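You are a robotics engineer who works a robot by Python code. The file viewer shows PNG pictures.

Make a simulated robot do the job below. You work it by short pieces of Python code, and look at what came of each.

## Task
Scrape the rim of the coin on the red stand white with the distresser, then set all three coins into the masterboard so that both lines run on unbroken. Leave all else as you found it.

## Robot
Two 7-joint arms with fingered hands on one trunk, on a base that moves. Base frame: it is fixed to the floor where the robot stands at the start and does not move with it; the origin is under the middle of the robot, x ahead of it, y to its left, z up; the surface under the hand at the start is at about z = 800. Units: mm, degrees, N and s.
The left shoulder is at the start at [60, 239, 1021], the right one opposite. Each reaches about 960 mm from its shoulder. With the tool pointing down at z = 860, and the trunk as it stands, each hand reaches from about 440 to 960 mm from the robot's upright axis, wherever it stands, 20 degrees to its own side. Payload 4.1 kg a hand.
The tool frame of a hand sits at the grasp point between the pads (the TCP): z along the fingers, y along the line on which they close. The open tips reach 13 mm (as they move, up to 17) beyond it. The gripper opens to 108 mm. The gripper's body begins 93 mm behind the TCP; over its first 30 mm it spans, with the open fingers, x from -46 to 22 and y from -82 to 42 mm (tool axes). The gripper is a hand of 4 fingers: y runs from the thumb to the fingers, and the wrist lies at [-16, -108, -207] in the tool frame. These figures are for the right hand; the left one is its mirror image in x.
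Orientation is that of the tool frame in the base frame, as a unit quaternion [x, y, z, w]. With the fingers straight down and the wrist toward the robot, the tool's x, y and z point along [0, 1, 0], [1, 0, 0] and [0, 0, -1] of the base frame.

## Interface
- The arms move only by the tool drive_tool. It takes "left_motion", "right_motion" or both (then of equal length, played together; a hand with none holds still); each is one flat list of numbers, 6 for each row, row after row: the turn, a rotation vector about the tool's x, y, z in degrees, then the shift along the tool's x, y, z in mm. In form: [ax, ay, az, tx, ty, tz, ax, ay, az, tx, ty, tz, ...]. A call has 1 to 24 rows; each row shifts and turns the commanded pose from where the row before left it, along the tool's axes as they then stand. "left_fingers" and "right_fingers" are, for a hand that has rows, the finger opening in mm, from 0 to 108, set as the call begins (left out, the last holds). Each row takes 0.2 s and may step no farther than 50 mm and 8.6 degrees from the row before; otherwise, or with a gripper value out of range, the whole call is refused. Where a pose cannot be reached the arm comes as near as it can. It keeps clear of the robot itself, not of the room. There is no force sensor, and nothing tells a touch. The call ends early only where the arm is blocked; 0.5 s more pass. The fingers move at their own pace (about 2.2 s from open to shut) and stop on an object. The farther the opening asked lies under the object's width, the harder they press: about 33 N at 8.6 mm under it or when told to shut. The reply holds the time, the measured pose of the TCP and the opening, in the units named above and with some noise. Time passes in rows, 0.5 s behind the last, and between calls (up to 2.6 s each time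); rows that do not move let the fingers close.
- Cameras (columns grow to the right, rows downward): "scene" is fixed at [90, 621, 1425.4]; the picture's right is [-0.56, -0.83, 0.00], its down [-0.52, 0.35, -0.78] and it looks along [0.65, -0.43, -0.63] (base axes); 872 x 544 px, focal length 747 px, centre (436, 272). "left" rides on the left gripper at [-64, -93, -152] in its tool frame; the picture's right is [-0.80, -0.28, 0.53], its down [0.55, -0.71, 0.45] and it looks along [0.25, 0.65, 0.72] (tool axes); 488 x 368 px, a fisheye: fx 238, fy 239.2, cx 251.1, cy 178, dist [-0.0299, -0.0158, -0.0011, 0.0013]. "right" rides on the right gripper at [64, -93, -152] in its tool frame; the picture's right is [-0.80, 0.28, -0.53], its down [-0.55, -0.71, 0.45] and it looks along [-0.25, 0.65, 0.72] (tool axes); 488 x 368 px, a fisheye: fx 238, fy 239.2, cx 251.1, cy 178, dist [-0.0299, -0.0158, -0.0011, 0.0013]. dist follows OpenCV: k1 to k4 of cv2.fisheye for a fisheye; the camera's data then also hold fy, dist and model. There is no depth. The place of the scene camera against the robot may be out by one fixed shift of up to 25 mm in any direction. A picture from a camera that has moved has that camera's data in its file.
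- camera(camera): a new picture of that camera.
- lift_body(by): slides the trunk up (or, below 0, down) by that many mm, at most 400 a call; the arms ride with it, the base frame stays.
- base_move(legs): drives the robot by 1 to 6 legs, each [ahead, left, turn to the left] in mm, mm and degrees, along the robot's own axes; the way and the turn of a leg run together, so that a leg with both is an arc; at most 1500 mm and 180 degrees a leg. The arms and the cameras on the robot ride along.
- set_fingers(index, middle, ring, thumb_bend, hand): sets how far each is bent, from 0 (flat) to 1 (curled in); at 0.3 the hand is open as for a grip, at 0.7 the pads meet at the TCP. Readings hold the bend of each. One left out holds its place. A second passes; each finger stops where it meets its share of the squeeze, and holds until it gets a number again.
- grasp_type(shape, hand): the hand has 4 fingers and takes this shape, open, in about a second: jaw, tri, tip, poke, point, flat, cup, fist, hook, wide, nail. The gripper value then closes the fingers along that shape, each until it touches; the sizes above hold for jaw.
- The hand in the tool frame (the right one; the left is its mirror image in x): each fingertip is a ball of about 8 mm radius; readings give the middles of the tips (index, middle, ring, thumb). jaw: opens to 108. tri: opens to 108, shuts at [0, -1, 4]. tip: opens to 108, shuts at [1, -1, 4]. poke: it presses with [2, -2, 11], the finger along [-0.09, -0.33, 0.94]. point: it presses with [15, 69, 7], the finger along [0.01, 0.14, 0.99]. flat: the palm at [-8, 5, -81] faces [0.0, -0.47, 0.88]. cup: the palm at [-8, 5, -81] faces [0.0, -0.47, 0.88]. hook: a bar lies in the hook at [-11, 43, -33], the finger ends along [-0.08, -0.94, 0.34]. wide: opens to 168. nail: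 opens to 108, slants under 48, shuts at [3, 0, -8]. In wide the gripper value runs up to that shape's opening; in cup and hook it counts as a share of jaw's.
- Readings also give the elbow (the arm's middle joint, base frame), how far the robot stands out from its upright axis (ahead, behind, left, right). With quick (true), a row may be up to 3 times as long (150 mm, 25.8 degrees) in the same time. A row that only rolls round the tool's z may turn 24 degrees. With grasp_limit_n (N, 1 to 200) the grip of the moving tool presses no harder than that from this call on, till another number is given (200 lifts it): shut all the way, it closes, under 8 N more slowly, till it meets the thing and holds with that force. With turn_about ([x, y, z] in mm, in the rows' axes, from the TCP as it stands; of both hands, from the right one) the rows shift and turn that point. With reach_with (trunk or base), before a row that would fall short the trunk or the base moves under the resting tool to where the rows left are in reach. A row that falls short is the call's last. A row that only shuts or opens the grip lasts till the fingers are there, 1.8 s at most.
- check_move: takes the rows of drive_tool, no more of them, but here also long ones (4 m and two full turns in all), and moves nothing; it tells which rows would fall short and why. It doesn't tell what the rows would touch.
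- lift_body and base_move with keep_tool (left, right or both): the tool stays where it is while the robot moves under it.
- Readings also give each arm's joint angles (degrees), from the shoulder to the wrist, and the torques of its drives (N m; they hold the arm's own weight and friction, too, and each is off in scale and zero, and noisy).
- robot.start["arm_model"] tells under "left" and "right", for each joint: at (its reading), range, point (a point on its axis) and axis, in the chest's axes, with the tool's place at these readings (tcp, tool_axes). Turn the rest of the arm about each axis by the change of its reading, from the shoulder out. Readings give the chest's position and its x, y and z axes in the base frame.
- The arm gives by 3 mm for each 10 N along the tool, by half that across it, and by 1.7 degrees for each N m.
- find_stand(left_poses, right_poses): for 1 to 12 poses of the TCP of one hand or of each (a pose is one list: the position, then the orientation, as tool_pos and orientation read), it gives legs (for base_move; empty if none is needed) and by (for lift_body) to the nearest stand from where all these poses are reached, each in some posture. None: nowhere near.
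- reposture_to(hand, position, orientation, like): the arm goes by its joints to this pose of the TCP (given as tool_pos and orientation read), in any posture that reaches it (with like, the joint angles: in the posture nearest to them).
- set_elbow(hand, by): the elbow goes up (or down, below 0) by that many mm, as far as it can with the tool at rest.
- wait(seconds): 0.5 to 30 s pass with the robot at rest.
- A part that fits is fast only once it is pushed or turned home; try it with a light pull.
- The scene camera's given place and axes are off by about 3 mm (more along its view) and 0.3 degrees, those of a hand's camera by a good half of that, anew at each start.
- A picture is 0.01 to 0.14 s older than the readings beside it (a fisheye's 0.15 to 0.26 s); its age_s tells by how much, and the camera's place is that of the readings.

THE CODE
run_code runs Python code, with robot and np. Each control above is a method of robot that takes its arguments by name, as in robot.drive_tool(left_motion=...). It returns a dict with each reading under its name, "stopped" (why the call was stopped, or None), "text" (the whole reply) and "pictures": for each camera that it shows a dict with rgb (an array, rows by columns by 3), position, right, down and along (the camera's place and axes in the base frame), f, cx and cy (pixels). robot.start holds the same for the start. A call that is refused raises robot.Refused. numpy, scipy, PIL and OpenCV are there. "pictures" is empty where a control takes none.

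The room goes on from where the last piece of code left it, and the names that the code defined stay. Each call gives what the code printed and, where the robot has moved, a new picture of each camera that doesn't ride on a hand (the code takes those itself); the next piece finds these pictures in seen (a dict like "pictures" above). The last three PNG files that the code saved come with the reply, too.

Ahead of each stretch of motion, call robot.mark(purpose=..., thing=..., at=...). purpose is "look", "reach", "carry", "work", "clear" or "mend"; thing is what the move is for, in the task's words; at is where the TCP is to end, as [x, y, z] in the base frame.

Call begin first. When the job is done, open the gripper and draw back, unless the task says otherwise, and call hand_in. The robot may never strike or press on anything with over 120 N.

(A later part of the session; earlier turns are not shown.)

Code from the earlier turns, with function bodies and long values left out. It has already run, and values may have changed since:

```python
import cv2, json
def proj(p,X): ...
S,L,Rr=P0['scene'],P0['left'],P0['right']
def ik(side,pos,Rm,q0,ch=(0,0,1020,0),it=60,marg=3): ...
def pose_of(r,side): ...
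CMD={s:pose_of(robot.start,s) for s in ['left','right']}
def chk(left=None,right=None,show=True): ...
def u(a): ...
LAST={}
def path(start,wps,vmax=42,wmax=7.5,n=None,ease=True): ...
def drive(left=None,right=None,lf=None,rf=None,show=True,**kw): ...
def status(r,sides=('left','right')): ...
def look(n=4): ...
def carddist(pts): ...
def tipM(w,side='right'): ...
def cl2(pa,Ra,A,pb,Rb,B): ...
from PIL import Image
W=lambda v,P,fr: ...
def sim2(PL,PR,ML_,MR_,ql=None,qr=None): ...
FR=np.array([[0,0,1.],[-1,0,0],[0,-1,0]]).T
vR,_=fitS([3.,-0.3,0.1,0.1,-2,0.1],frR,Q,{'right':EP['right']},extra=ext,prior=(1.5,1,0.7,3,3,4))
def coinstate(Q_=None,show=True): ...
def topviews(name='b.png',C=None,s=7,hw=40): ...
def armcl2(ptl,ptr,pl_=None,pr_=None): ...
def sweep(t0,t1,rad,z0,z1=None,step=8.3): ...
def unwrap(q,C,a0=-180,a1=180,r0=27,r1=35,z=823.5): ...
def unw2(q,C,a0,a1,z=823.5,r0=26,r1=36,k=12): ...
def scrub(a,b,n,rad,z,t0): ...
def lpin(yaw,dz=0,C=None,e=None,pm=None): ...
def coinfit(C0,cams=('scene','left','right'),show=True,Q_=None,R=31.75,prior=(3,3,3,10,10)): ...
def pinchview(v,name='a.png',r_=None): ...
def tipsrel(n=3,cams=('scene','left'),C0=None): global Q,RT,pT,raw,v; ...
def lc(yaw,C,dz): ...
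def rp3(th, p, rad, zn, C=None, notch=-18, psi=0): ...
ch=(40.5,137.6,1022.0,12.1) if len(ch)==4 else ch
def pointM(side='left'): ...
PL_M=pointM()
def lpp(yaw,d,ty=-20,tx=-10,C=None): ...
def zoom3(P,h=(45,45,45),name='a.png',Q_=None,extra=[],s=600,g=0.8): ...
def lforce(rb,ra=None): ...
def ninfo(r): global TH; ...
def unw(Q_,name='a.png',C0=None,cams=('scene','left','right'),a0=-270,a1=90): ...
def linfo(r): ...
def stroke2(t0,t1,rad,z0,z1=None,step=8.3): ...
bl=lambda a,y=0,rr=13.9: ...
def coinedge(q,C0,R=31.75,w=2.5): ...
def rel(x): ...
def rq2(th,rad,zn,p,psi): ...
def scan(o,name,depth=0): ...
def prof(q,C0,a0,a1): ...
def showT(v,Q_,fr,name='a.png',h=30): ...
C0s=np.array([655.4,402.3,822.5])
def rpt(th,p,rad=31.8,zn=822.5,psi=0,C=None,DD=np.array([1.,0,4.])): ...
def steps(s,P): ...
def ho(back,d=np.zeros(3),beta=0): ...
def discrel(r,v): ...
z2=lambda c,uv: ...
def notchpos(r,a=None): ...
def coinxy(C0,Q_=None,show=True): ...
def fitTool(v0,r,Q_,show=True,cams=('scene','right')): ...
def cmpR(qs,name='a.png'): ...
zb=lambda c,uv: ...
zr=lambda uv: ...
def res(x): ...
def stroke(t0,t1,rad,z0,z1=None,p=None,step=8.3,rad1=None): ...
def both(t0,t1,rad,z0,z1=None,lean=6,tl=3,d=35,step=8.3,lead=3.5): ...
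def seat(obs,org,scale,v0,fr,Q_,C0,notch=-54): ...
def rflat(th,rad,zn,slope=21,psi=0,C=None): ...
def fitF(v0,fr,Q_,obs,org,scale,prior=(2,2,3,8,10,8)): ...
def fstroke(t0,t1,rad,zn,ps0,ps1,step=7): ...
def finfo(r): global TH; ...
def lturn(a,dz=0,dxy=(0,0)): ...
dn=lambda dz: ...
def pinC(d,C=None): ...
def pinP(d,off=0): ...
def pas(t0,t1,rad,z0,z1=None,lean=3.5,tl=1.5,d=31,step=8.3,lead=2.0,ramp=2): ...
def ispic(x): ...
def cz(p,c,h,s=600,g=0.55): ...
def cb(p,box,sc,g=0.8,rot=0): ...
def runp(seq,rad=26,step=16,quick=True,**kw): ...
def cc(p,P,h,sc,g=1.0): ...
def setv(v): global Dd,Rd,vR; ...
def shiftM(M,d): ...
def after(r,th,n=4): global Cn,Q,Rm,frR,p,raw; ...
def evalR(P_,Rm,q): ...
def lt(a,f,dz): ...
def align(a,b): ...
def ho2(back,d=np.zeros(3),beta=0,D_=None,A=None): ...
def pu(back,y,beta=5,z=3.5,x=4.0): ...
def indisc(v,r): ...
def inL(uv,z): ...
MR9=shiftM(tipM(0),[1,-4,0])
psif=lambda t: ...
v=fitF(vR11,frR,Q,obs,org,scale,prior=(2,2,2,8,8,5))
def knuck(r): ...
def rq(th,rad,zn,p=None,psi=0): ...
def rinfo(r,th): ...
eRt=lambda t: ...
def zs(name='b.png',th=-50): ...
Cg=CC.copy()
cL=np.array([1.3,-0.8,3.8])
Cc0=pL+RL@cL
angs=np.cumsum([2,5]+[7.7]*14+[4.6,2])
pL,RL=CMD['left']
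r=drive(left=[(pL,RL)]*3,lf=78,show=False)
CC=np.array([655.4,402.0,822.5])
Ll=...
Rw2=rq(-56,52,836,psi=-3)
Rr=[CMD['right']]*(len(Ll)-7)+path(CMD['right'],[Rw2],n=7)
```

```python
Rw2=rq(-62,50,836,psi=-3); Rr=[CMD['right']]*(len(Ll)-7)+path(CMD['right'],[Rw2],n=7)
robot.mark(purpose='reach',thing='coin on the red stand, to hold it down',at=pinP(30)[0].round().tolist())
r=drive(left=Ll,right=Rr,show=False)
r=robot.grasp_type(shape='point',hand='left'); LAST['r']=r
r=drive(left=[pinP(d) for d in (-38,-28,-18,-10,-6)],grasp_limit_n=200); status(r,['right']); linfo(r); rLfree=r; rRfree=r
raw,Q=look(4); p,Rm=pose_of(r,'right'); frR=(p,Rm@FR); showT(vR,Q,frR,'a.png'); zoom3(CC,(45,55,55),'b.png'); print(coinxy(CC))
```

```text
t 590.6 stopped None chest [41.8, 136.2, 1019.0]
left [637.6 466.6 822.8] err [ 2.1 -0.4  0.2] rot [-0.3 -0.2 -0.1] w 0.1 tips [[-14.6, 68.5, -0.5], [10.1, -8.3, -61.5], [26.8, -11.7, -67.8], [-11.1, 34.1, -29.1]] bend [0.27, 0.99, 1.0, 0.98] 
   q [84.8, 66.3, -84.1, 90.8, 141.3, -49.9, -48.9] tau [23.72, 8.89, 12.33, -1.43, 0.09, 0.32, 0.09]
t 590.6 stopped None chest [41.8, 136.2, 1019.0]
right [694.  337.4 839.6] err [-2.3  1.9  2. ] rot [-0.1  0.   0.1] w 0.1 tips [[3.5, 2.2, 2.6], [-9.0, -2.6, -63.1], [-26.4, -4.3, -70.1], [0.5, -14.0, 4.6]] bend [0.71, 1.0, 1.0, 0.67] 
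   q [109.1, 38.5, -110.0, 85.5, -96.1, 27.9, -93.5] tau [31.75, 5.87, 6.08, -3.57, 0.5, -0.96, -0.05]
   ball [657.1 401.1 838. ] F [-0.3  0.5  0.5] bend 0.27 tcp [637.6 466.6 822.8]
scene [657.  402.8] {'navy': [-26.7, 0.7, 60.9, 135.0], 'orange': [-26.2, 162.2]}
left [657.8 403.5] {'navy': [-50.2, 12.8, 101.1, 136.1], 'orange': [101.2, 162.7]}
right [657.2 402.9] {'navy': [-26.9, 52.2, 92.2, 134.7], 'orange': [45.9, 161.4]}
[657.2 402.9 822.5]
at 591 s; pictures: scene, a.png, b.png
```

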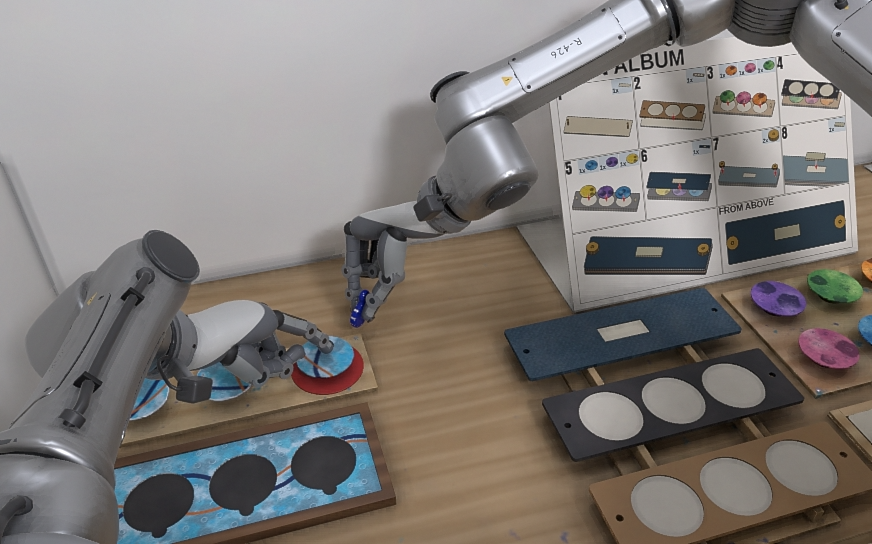

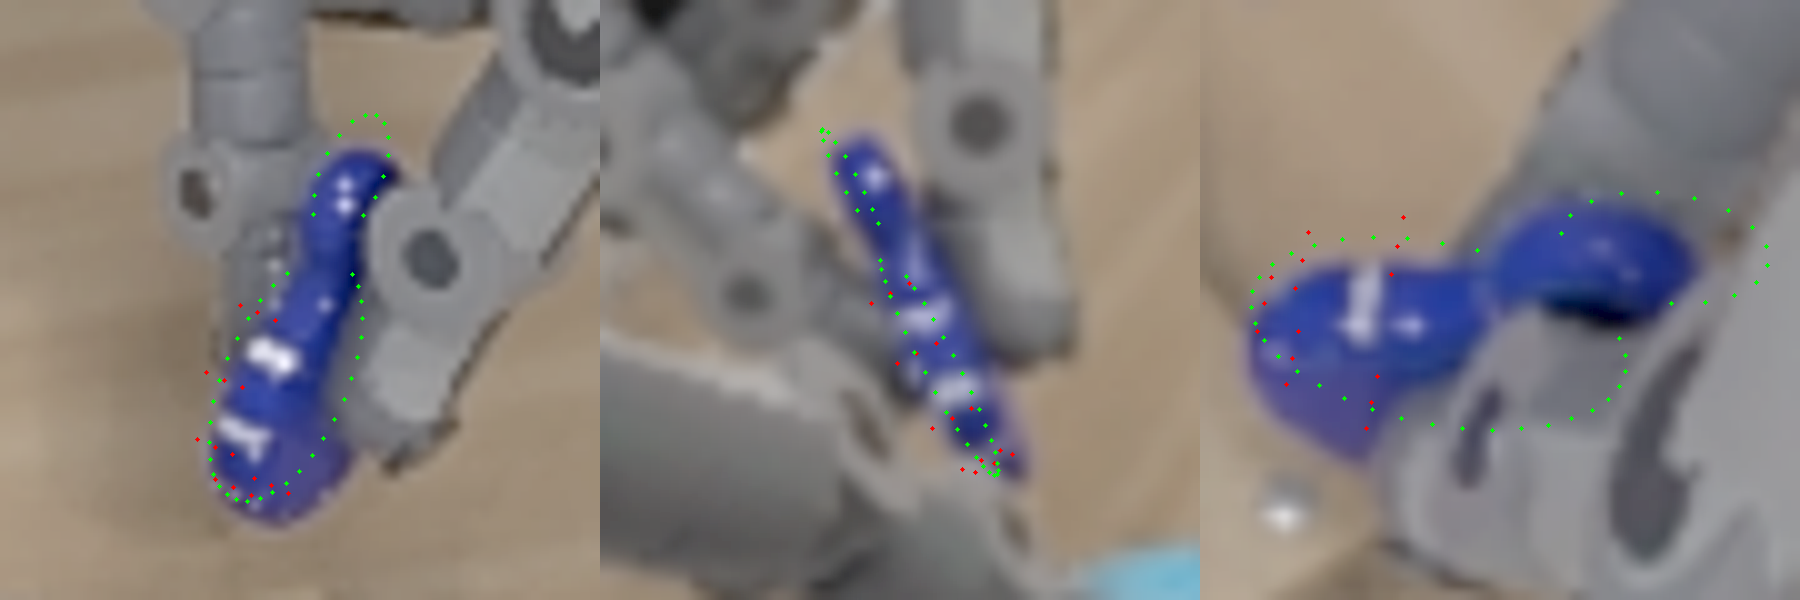

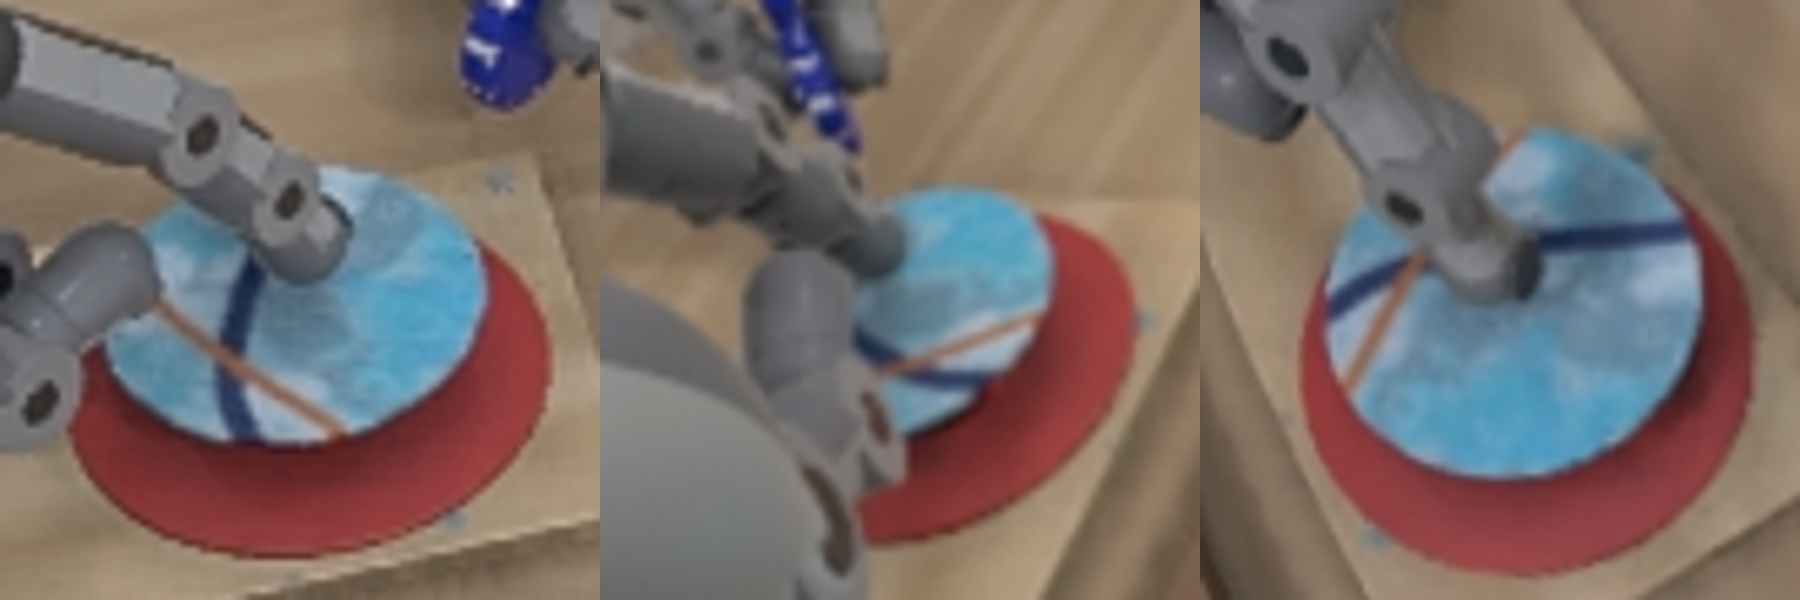

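```python
Pc=W(vR,np.array([[-8,0,0.]]),frR)[0]
org={c:proj(Q[c],Pc)[0].astype(int)-30 for c in Q}; scale={c:10 for c in Q}
obs={'scene':[(bl(-126),(272,357)),(bl(-90),(240,435)),(np.array([-31,-2,0.]),(362,165))],
     'left':[(bl(-126),(327,315)),(bl(-90),(355,387)),(np.array([-31,-2,0.]),(258,148))],
     'right':[(bl(-126,-2.6),(170,272)),(bl(-126,2.6),(160,340)),(bl(-90,1.0),(72,352))]}
v=fitF(vR,frR,Q,obs,org,scale,prior=(3,3,3,8,8,12)); print(indisc(v,r)); vR13=v.copy(); showT(v,Q,frR,'a.png')
print('old model notch',W(vR,bl(-54,0,15)[None],frR).round(1),'new',W(v,bl(-54,0,15)[None],frR).round(1),'centre',W(v,np.zeros((1,3)),frR).round(1))
r=drive(left=[pinP(d) for d in (-2,2,6,11,16,21,26,29)],show=False); linfo(r); print(knuck(r))
```

```text
[  9.2  -4.9   7.3 -12.6  -1.1  -4.7  -0.4   0.3  -0.5   0.6   0.1   0.3] [1.6 1.  1.7 5.8 2.9 2.7] rms 0.75
[[-7.   2.9 -8.9]
 [-4.8  2.5  7.6]]
old model notch [[680.3 357.9 836.9]] new [[677.9 356.7 831.7]] centre [[684.7 343.4 833.4]]
   ball [655.7 400.2 826.9] F [  2.8  -7.7 -25.5] bend 0.21 tcp [634.6 472.2 800.2]
(np.float64(2.4), 'curl', array([662., 495., 836.]))
at 593 s; pictures: scene, a.png
```

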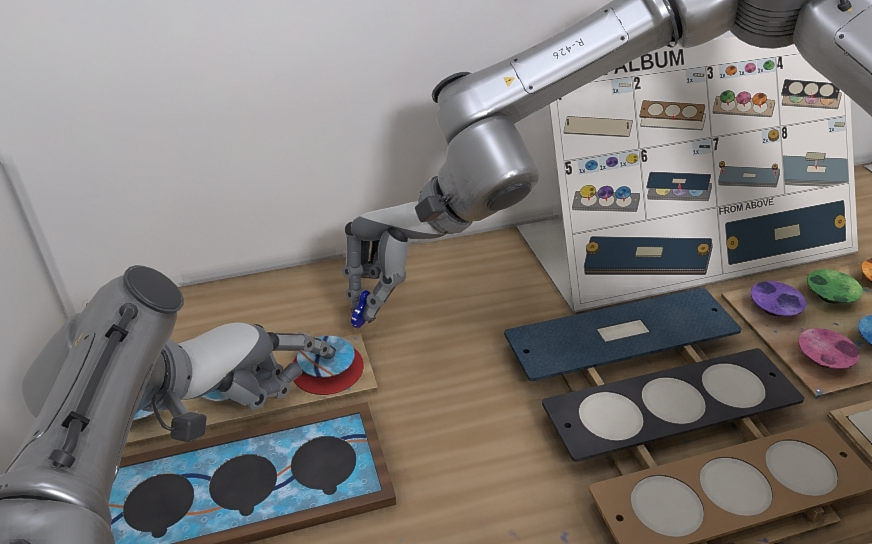

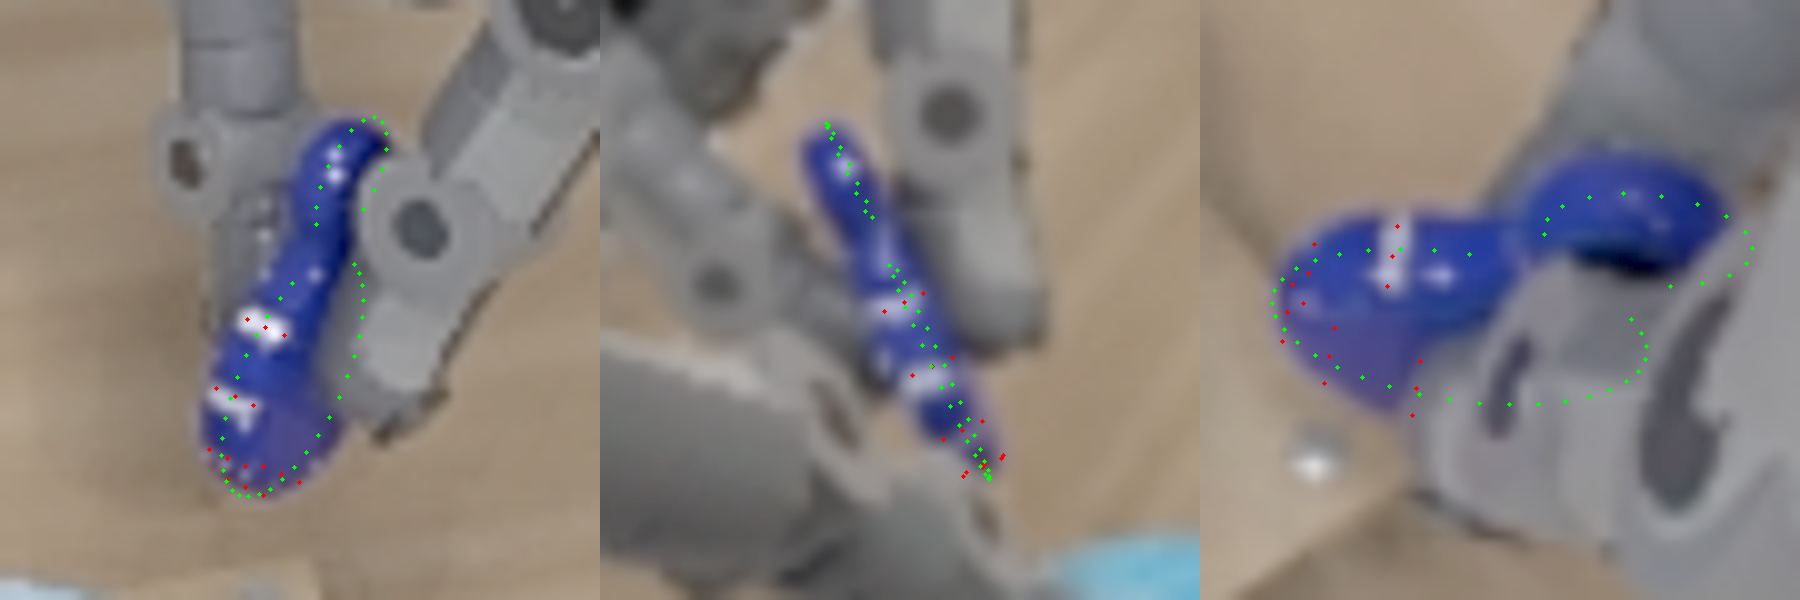

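```python
setv(vR13); PP=54; CC=np.array([657.0,402.3,822.5]); psif=lambda t:np.interp(t,[-182,-155,-78,-50],[12,0,0,-5])
print([cl2(*pinP(11,3*u(th)),PL_M,*rq(th,28,823.2,psi=psif(th)),MR9)[0] for th in (-165,-172,-180)])
Rr=path(CMD['right'],[rq(-54,40,826,psi=-4),rq(-50,33,823.4,psi=-5),rq(-50,29.5,823.2,psi=-5)],vmax=7,wmax=5)
print(len(Rr),evalR(*Rr[-1],np.array(r['right_joint angles']))[1],steps('right',Rr))
robot.mark(purpose='work',thing='rim of the coin on the red stand',at=Rr[-1][0].round().tolist())
r=drive(right=Rr,show=False); after(r,-50,6); zs('c.png'); linfo(r)
```

```text
[np.float64(23.5), np.float64(23.0), np.float64(18.1)]
7 e 0 m 44 hh 41.6 index thumb env 12.2 plank card 64 wall 466 arms 424 (np.float64(3.0), np.float64(5.9))
th -50 err rad 1.1 tan 1.7 z 0.0 notch r 30.7 th -47 z 823.2 wrist [0.88, -1.47, 0.03] tips [[3.5, 2.2, 2.6], [0.5, -14.0, 4.6]]
scene [657.2 401.9] {'navy': [-26.6, 8.5, 27.2, 65.5, 135.3], 'orange': [8.0, 45.0, 162.2]}
left [658.5 402.6] {'navy': [-40.8, 67.9, 135.5], 'orange': [-62.0, 47.6, 102.7, 162.3]}
right [657.7 404.2] {'navy': [-27.0, 134.6], 'orange': [46.2, 161.3]}
[657.7 402.6 822.5]
   ball [656.2 400.4 827.1] F [ -0.4   1.8 -31.4] bend 0.25 tcp [635.4 466.5 805. ]
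at 595 s; pictures: scene, a.png, b.png, c.png
```

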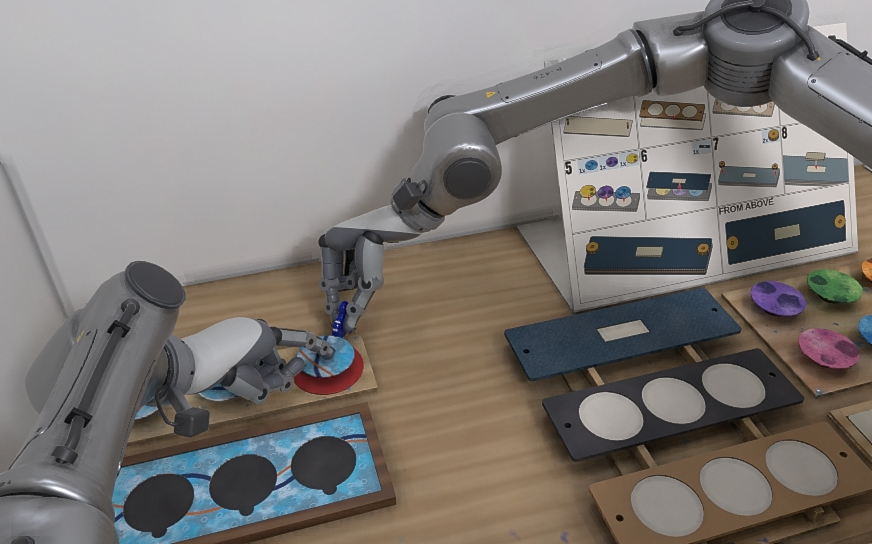

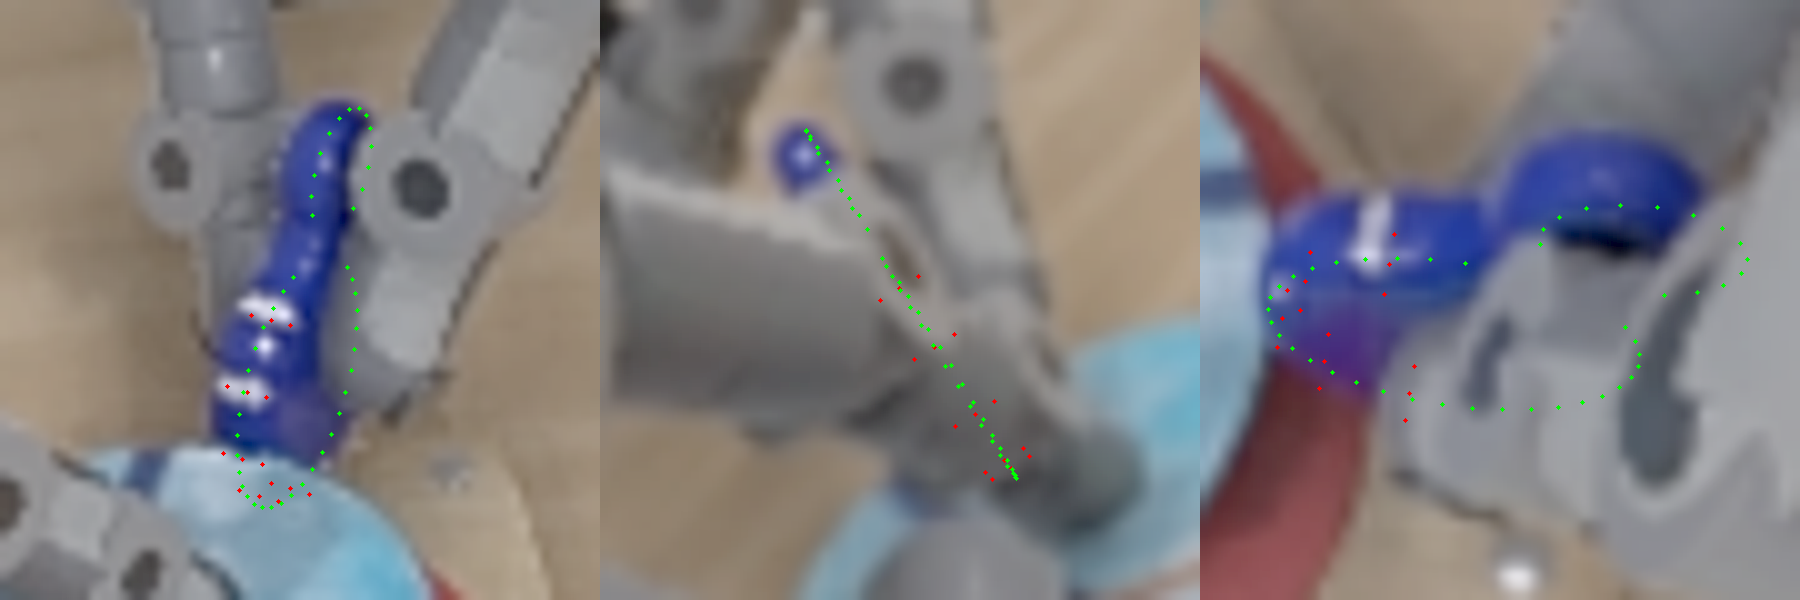

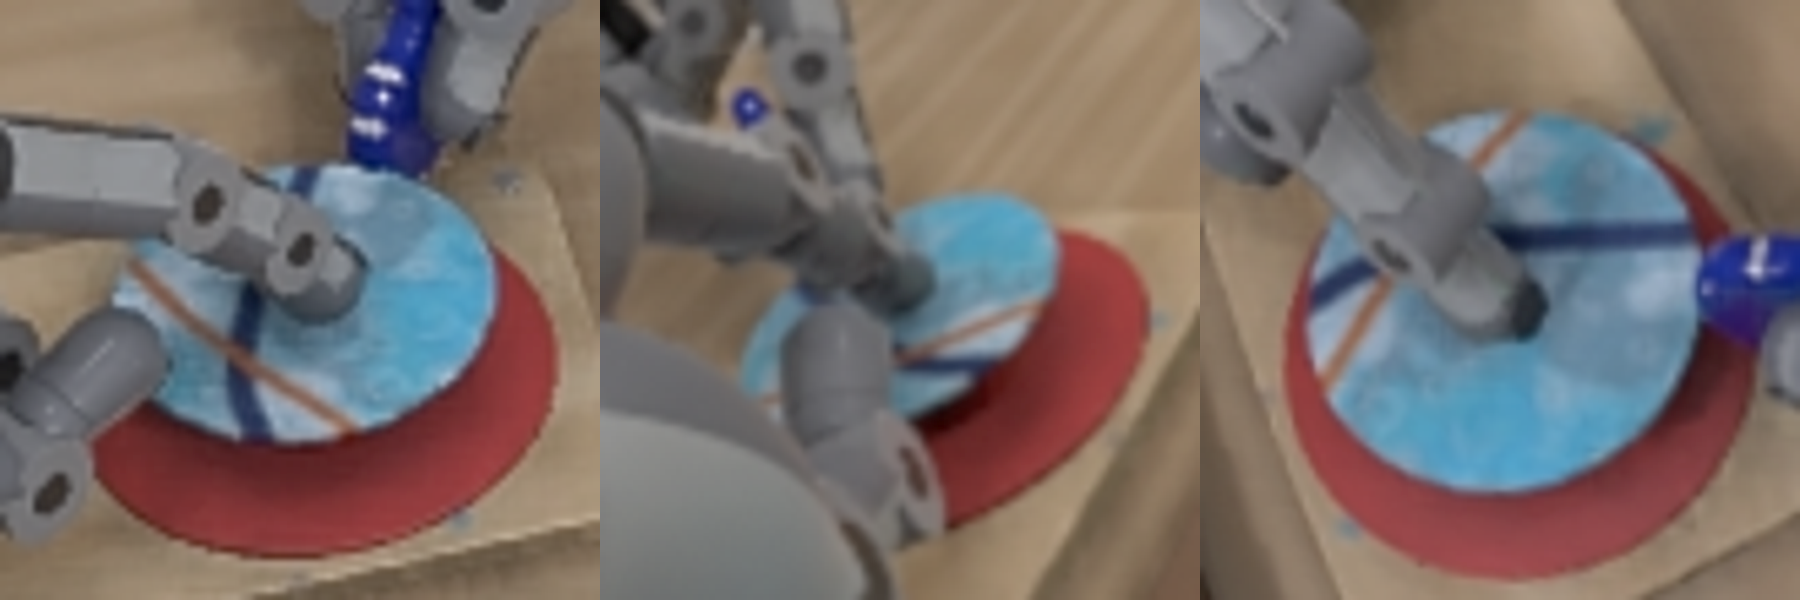

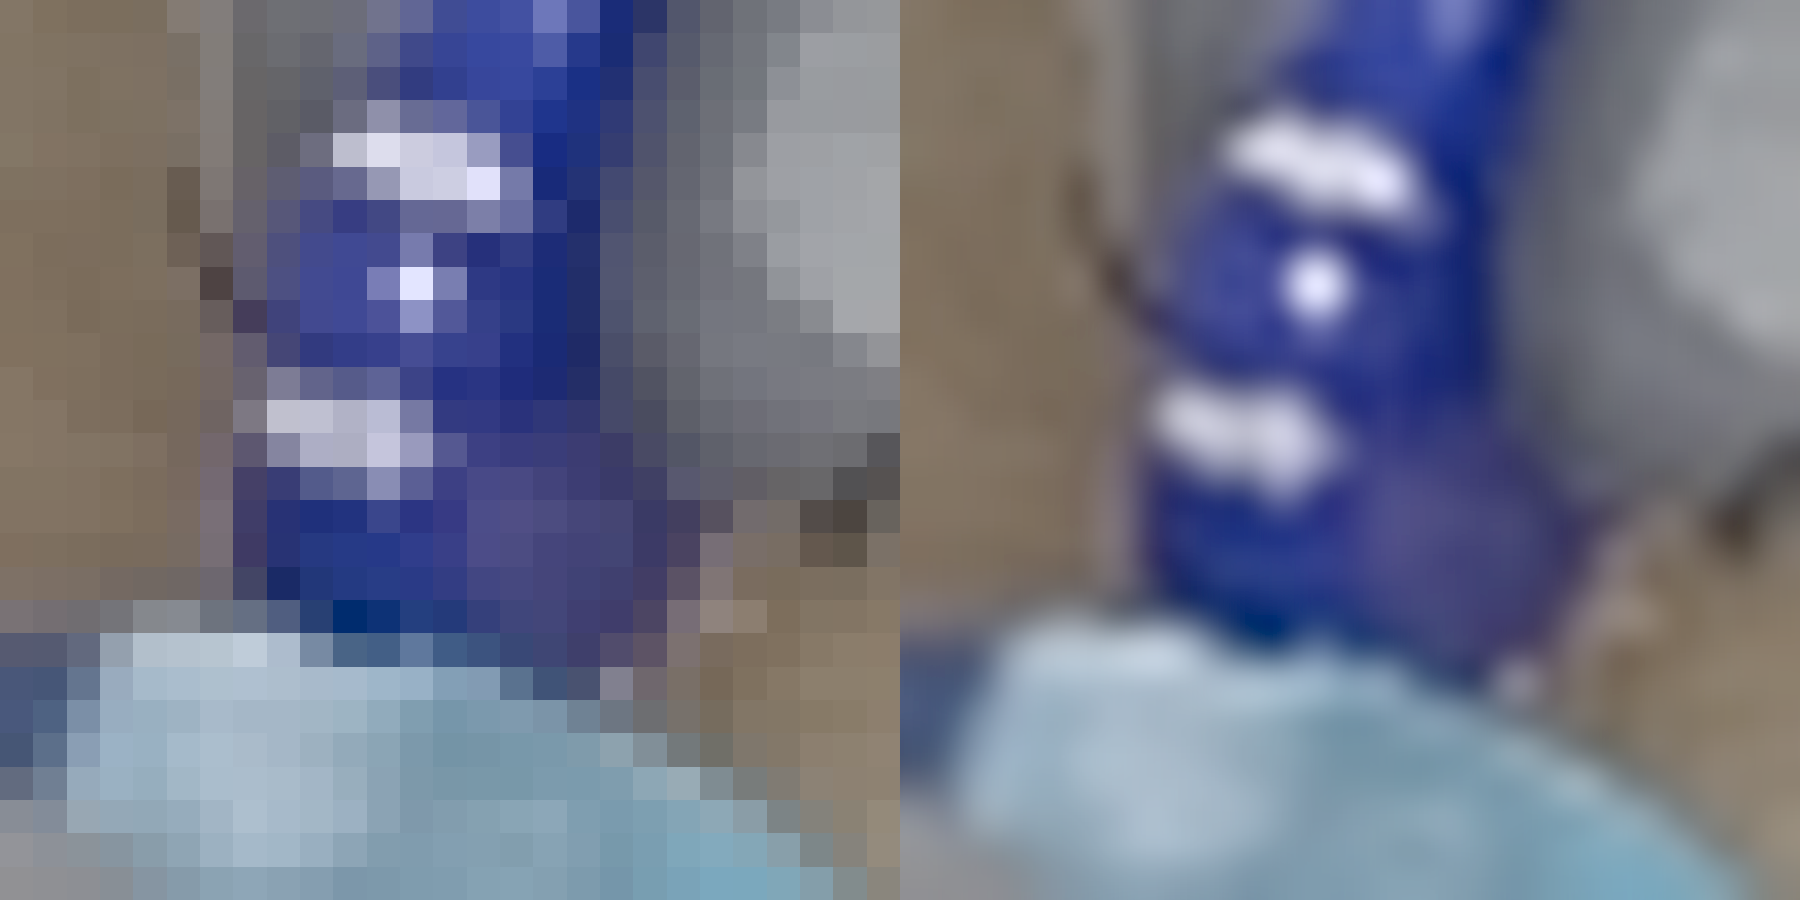

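```python
q=np.array(r['right_joint angles']); print(q,r['right_elbow'],carddist(ik('right',*pose_of(r,'right'),q,ch)[2]))
box=(540,30,872,320)
a=np.array(Image.fromarray(S['rgb']).crop(box).resize((900,786),Image.BICUBIC)); b=np.array(Image.fromarray(Q['scene']['rgb']).crop(box).resize((900,786),Image.BICUBIC))
Image.fromarray(np.hstack([a,b])).save('a.png')
g=lambda x,bx:cv2.cvtColor(x[bx[1]:bx[3],bx[0]:bx[2]],cv2.COLOR_RGB2GRAY).astype(np.float32)
for bx in [(570,170,700,300),(760,150,860,260),(548,58,575,75)]: print(cv2.phaseCorrelate(g(S['rgb'],bx),g(Q['scene']['rgb'],bx)))
```

```text
[  96.9   37.5  -99.7   74.6  -73.    29.4 -127.6] [552.2, -83.5, 1112.3] 65
((0.6010541913506984, 0.36839211067675137), 0.5882447078165858)
((-0.005959600763326023, -0.0339301046901852), 0.7811051477591197)
((-63.88678317140992, 19.959194586356727), 0.009372359931223677)
at 595 s; pictures: a.png
```

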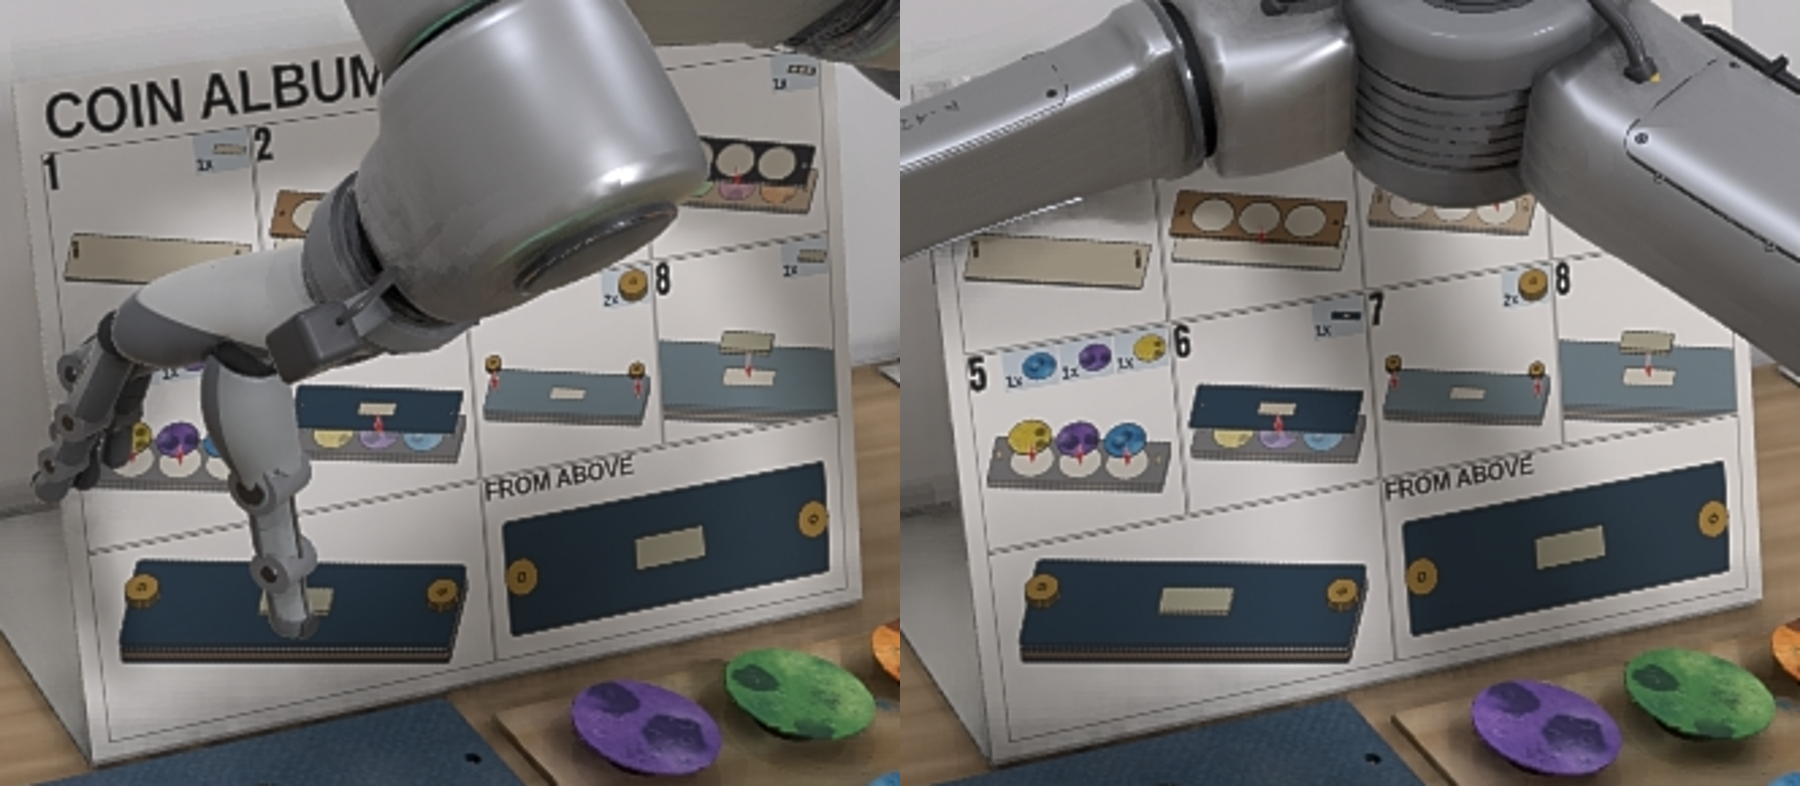

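```python
eRt=lambda t:np.array([np.interp(t,[-181,-95,-54],a) for a in ([-4.8,-3.4,-3.4],[0.5,1.2,1.8],[1.3,1.3,1.2])])
L,R_=runp([(-50,-180,823.2),(-180,-55,823.2)],rad=28.8,step=11,lean=3.5,tl=0.8,d=30,lead=1.2); n1=13
print(len(L),steps('right',R_),cl2(*pinP(11,3*u(-180)),PL_M,*R_[n1-1],MR9))
r=drive(L[:n1],R_[:n1],quick=True,show=False); rinfo(r,-180)
raw,Q=look(3); p,Rm=pose_of(r,'right'); frR=(p,Rm@FR); showT(vR,Q,frR,'c.png',h=26); Q1=Q
r=drive(L[n1:],R_[n1:],quick=True,show=False); rinfo(r,-55)
raw,Q=look(6); Cn=coinxy(CC); zs('a.png',-53); zoom3(CC,(45,55,55),'b.png'); print(carddist(ik('right',*pose_of(r,'right'),np.array(r['right_joint angles']),ch)[2]))
```

```text
26 (np.float64(10.8), np.float64(10.9)) (np.float64(16.9), 'cam', 'wrist')
th -180 err rad -0.6 tan 0.1 z 0.7 notch r 28.2 th 178 z 823.9 wrist [-1.57, -0.89, 0.08] tips [[2.4, 5.5, 3.8], [0.2, -11.3, 2.9]]
th -55 err rad 2.5 tan 1.2 z -0.3 notch r 31.4 th -51 z 822.9 wrist [1.11, -1.66, 0.19] tips [[2.2, 4.7, 4.1], [-0.1, -11.7, 3.4]]
scene [658.1 403.5] {'navy': [-30.1, 8.4, 59.9, 132.1], 'orange': [8.2, 42.0, 158.9]}
left [660.4 402.6] {'navy': [-42.8, 62.2, 131.1], 'orange': [-67.0, 44.6, 100.7, 157.8]}
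right [657.3 405. ] {'navy': [-29.8, 129.8], 'orange': [44.5, 156.4]}
80
at 602 s; pictures: scene, c.png, a.png, b.png
```

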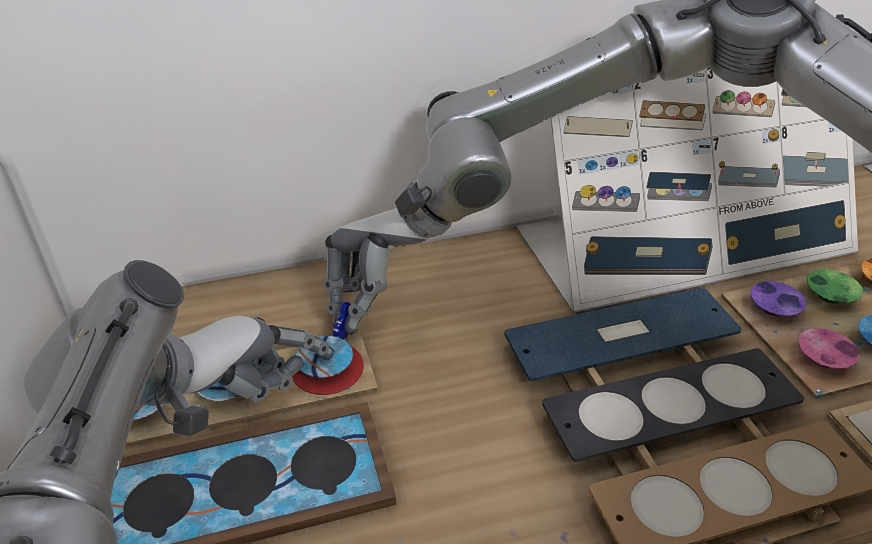

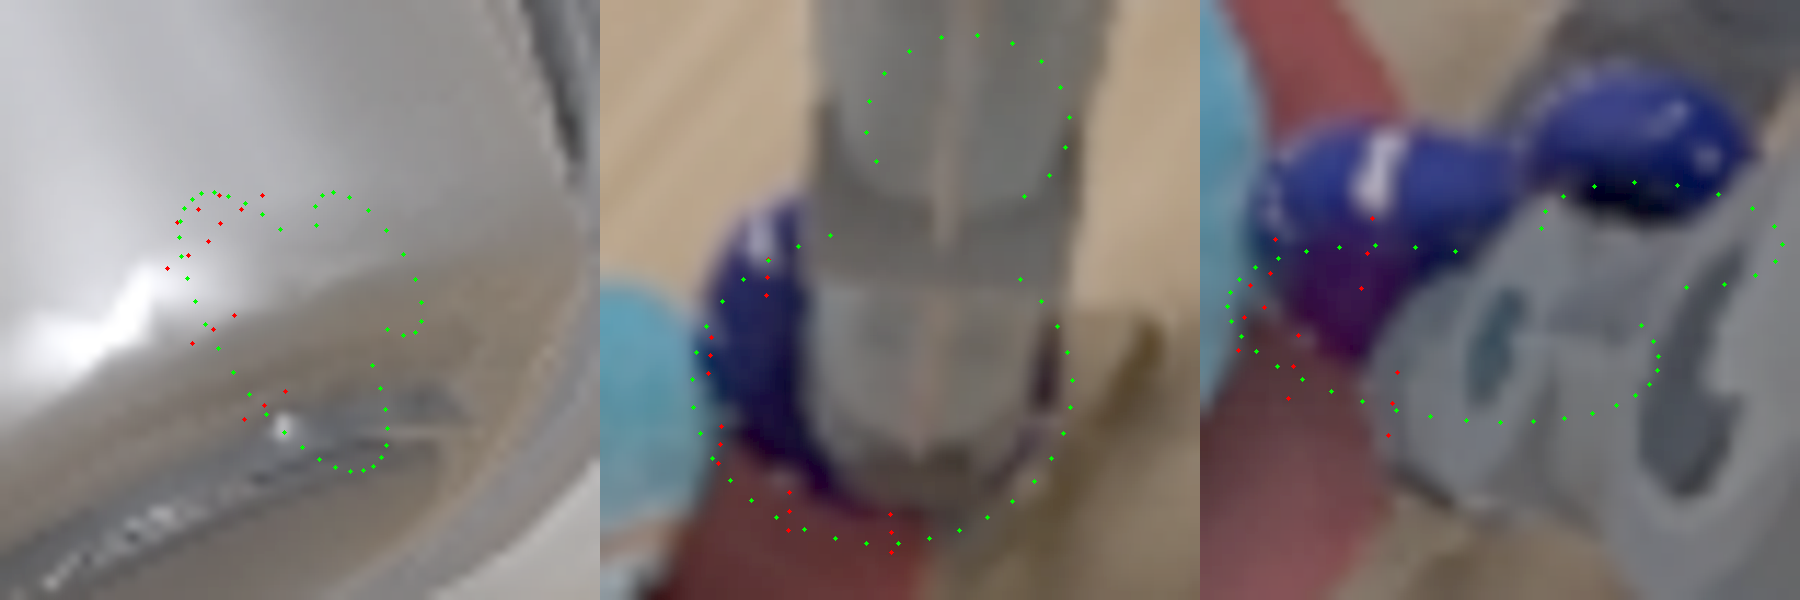

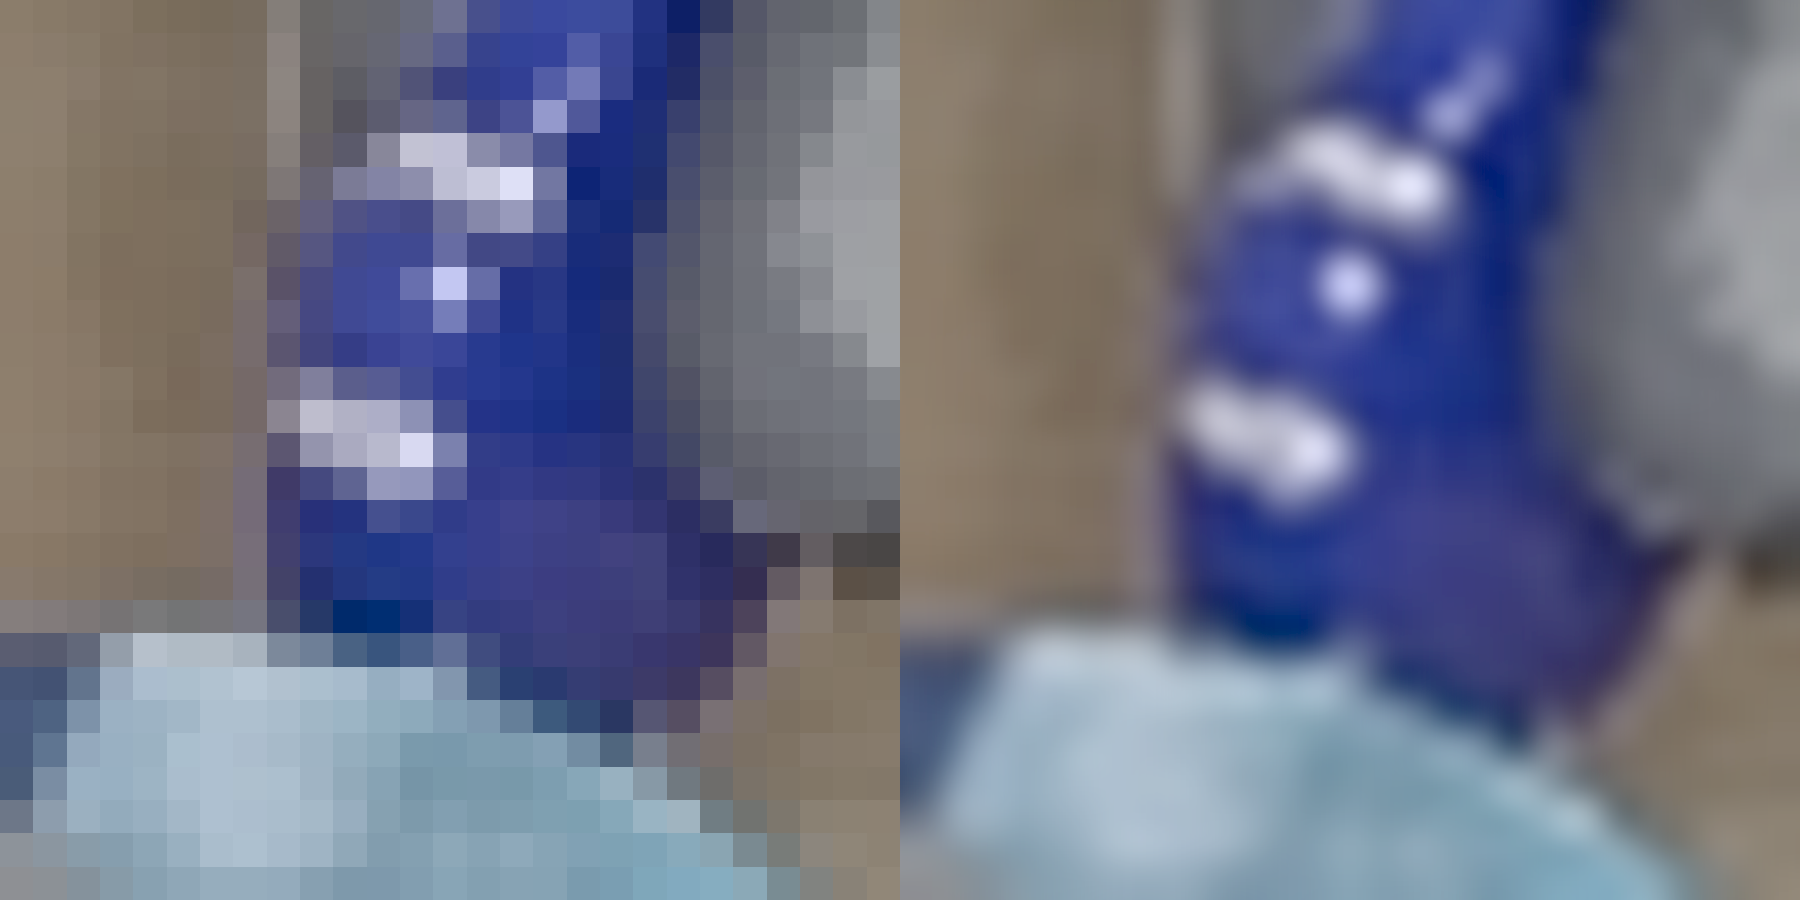

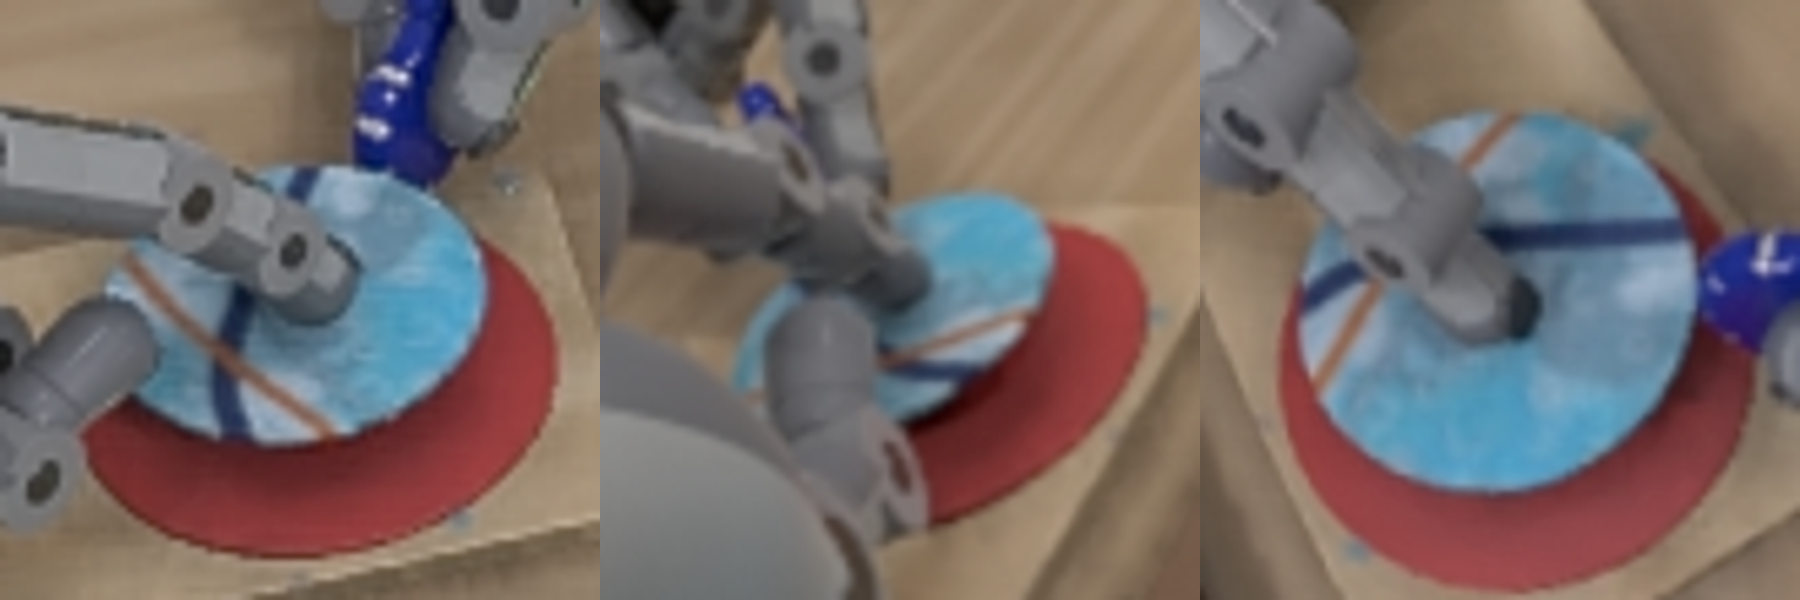

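```python
p,Rm=pose_of(r,'right'); frR=(p,Rm@FR); showT(vR,Q,frR,'a.png'); unw(Q,'b.png',C0=Cn)
```

```text
at 602 s; pictures: a.png, b.png
```

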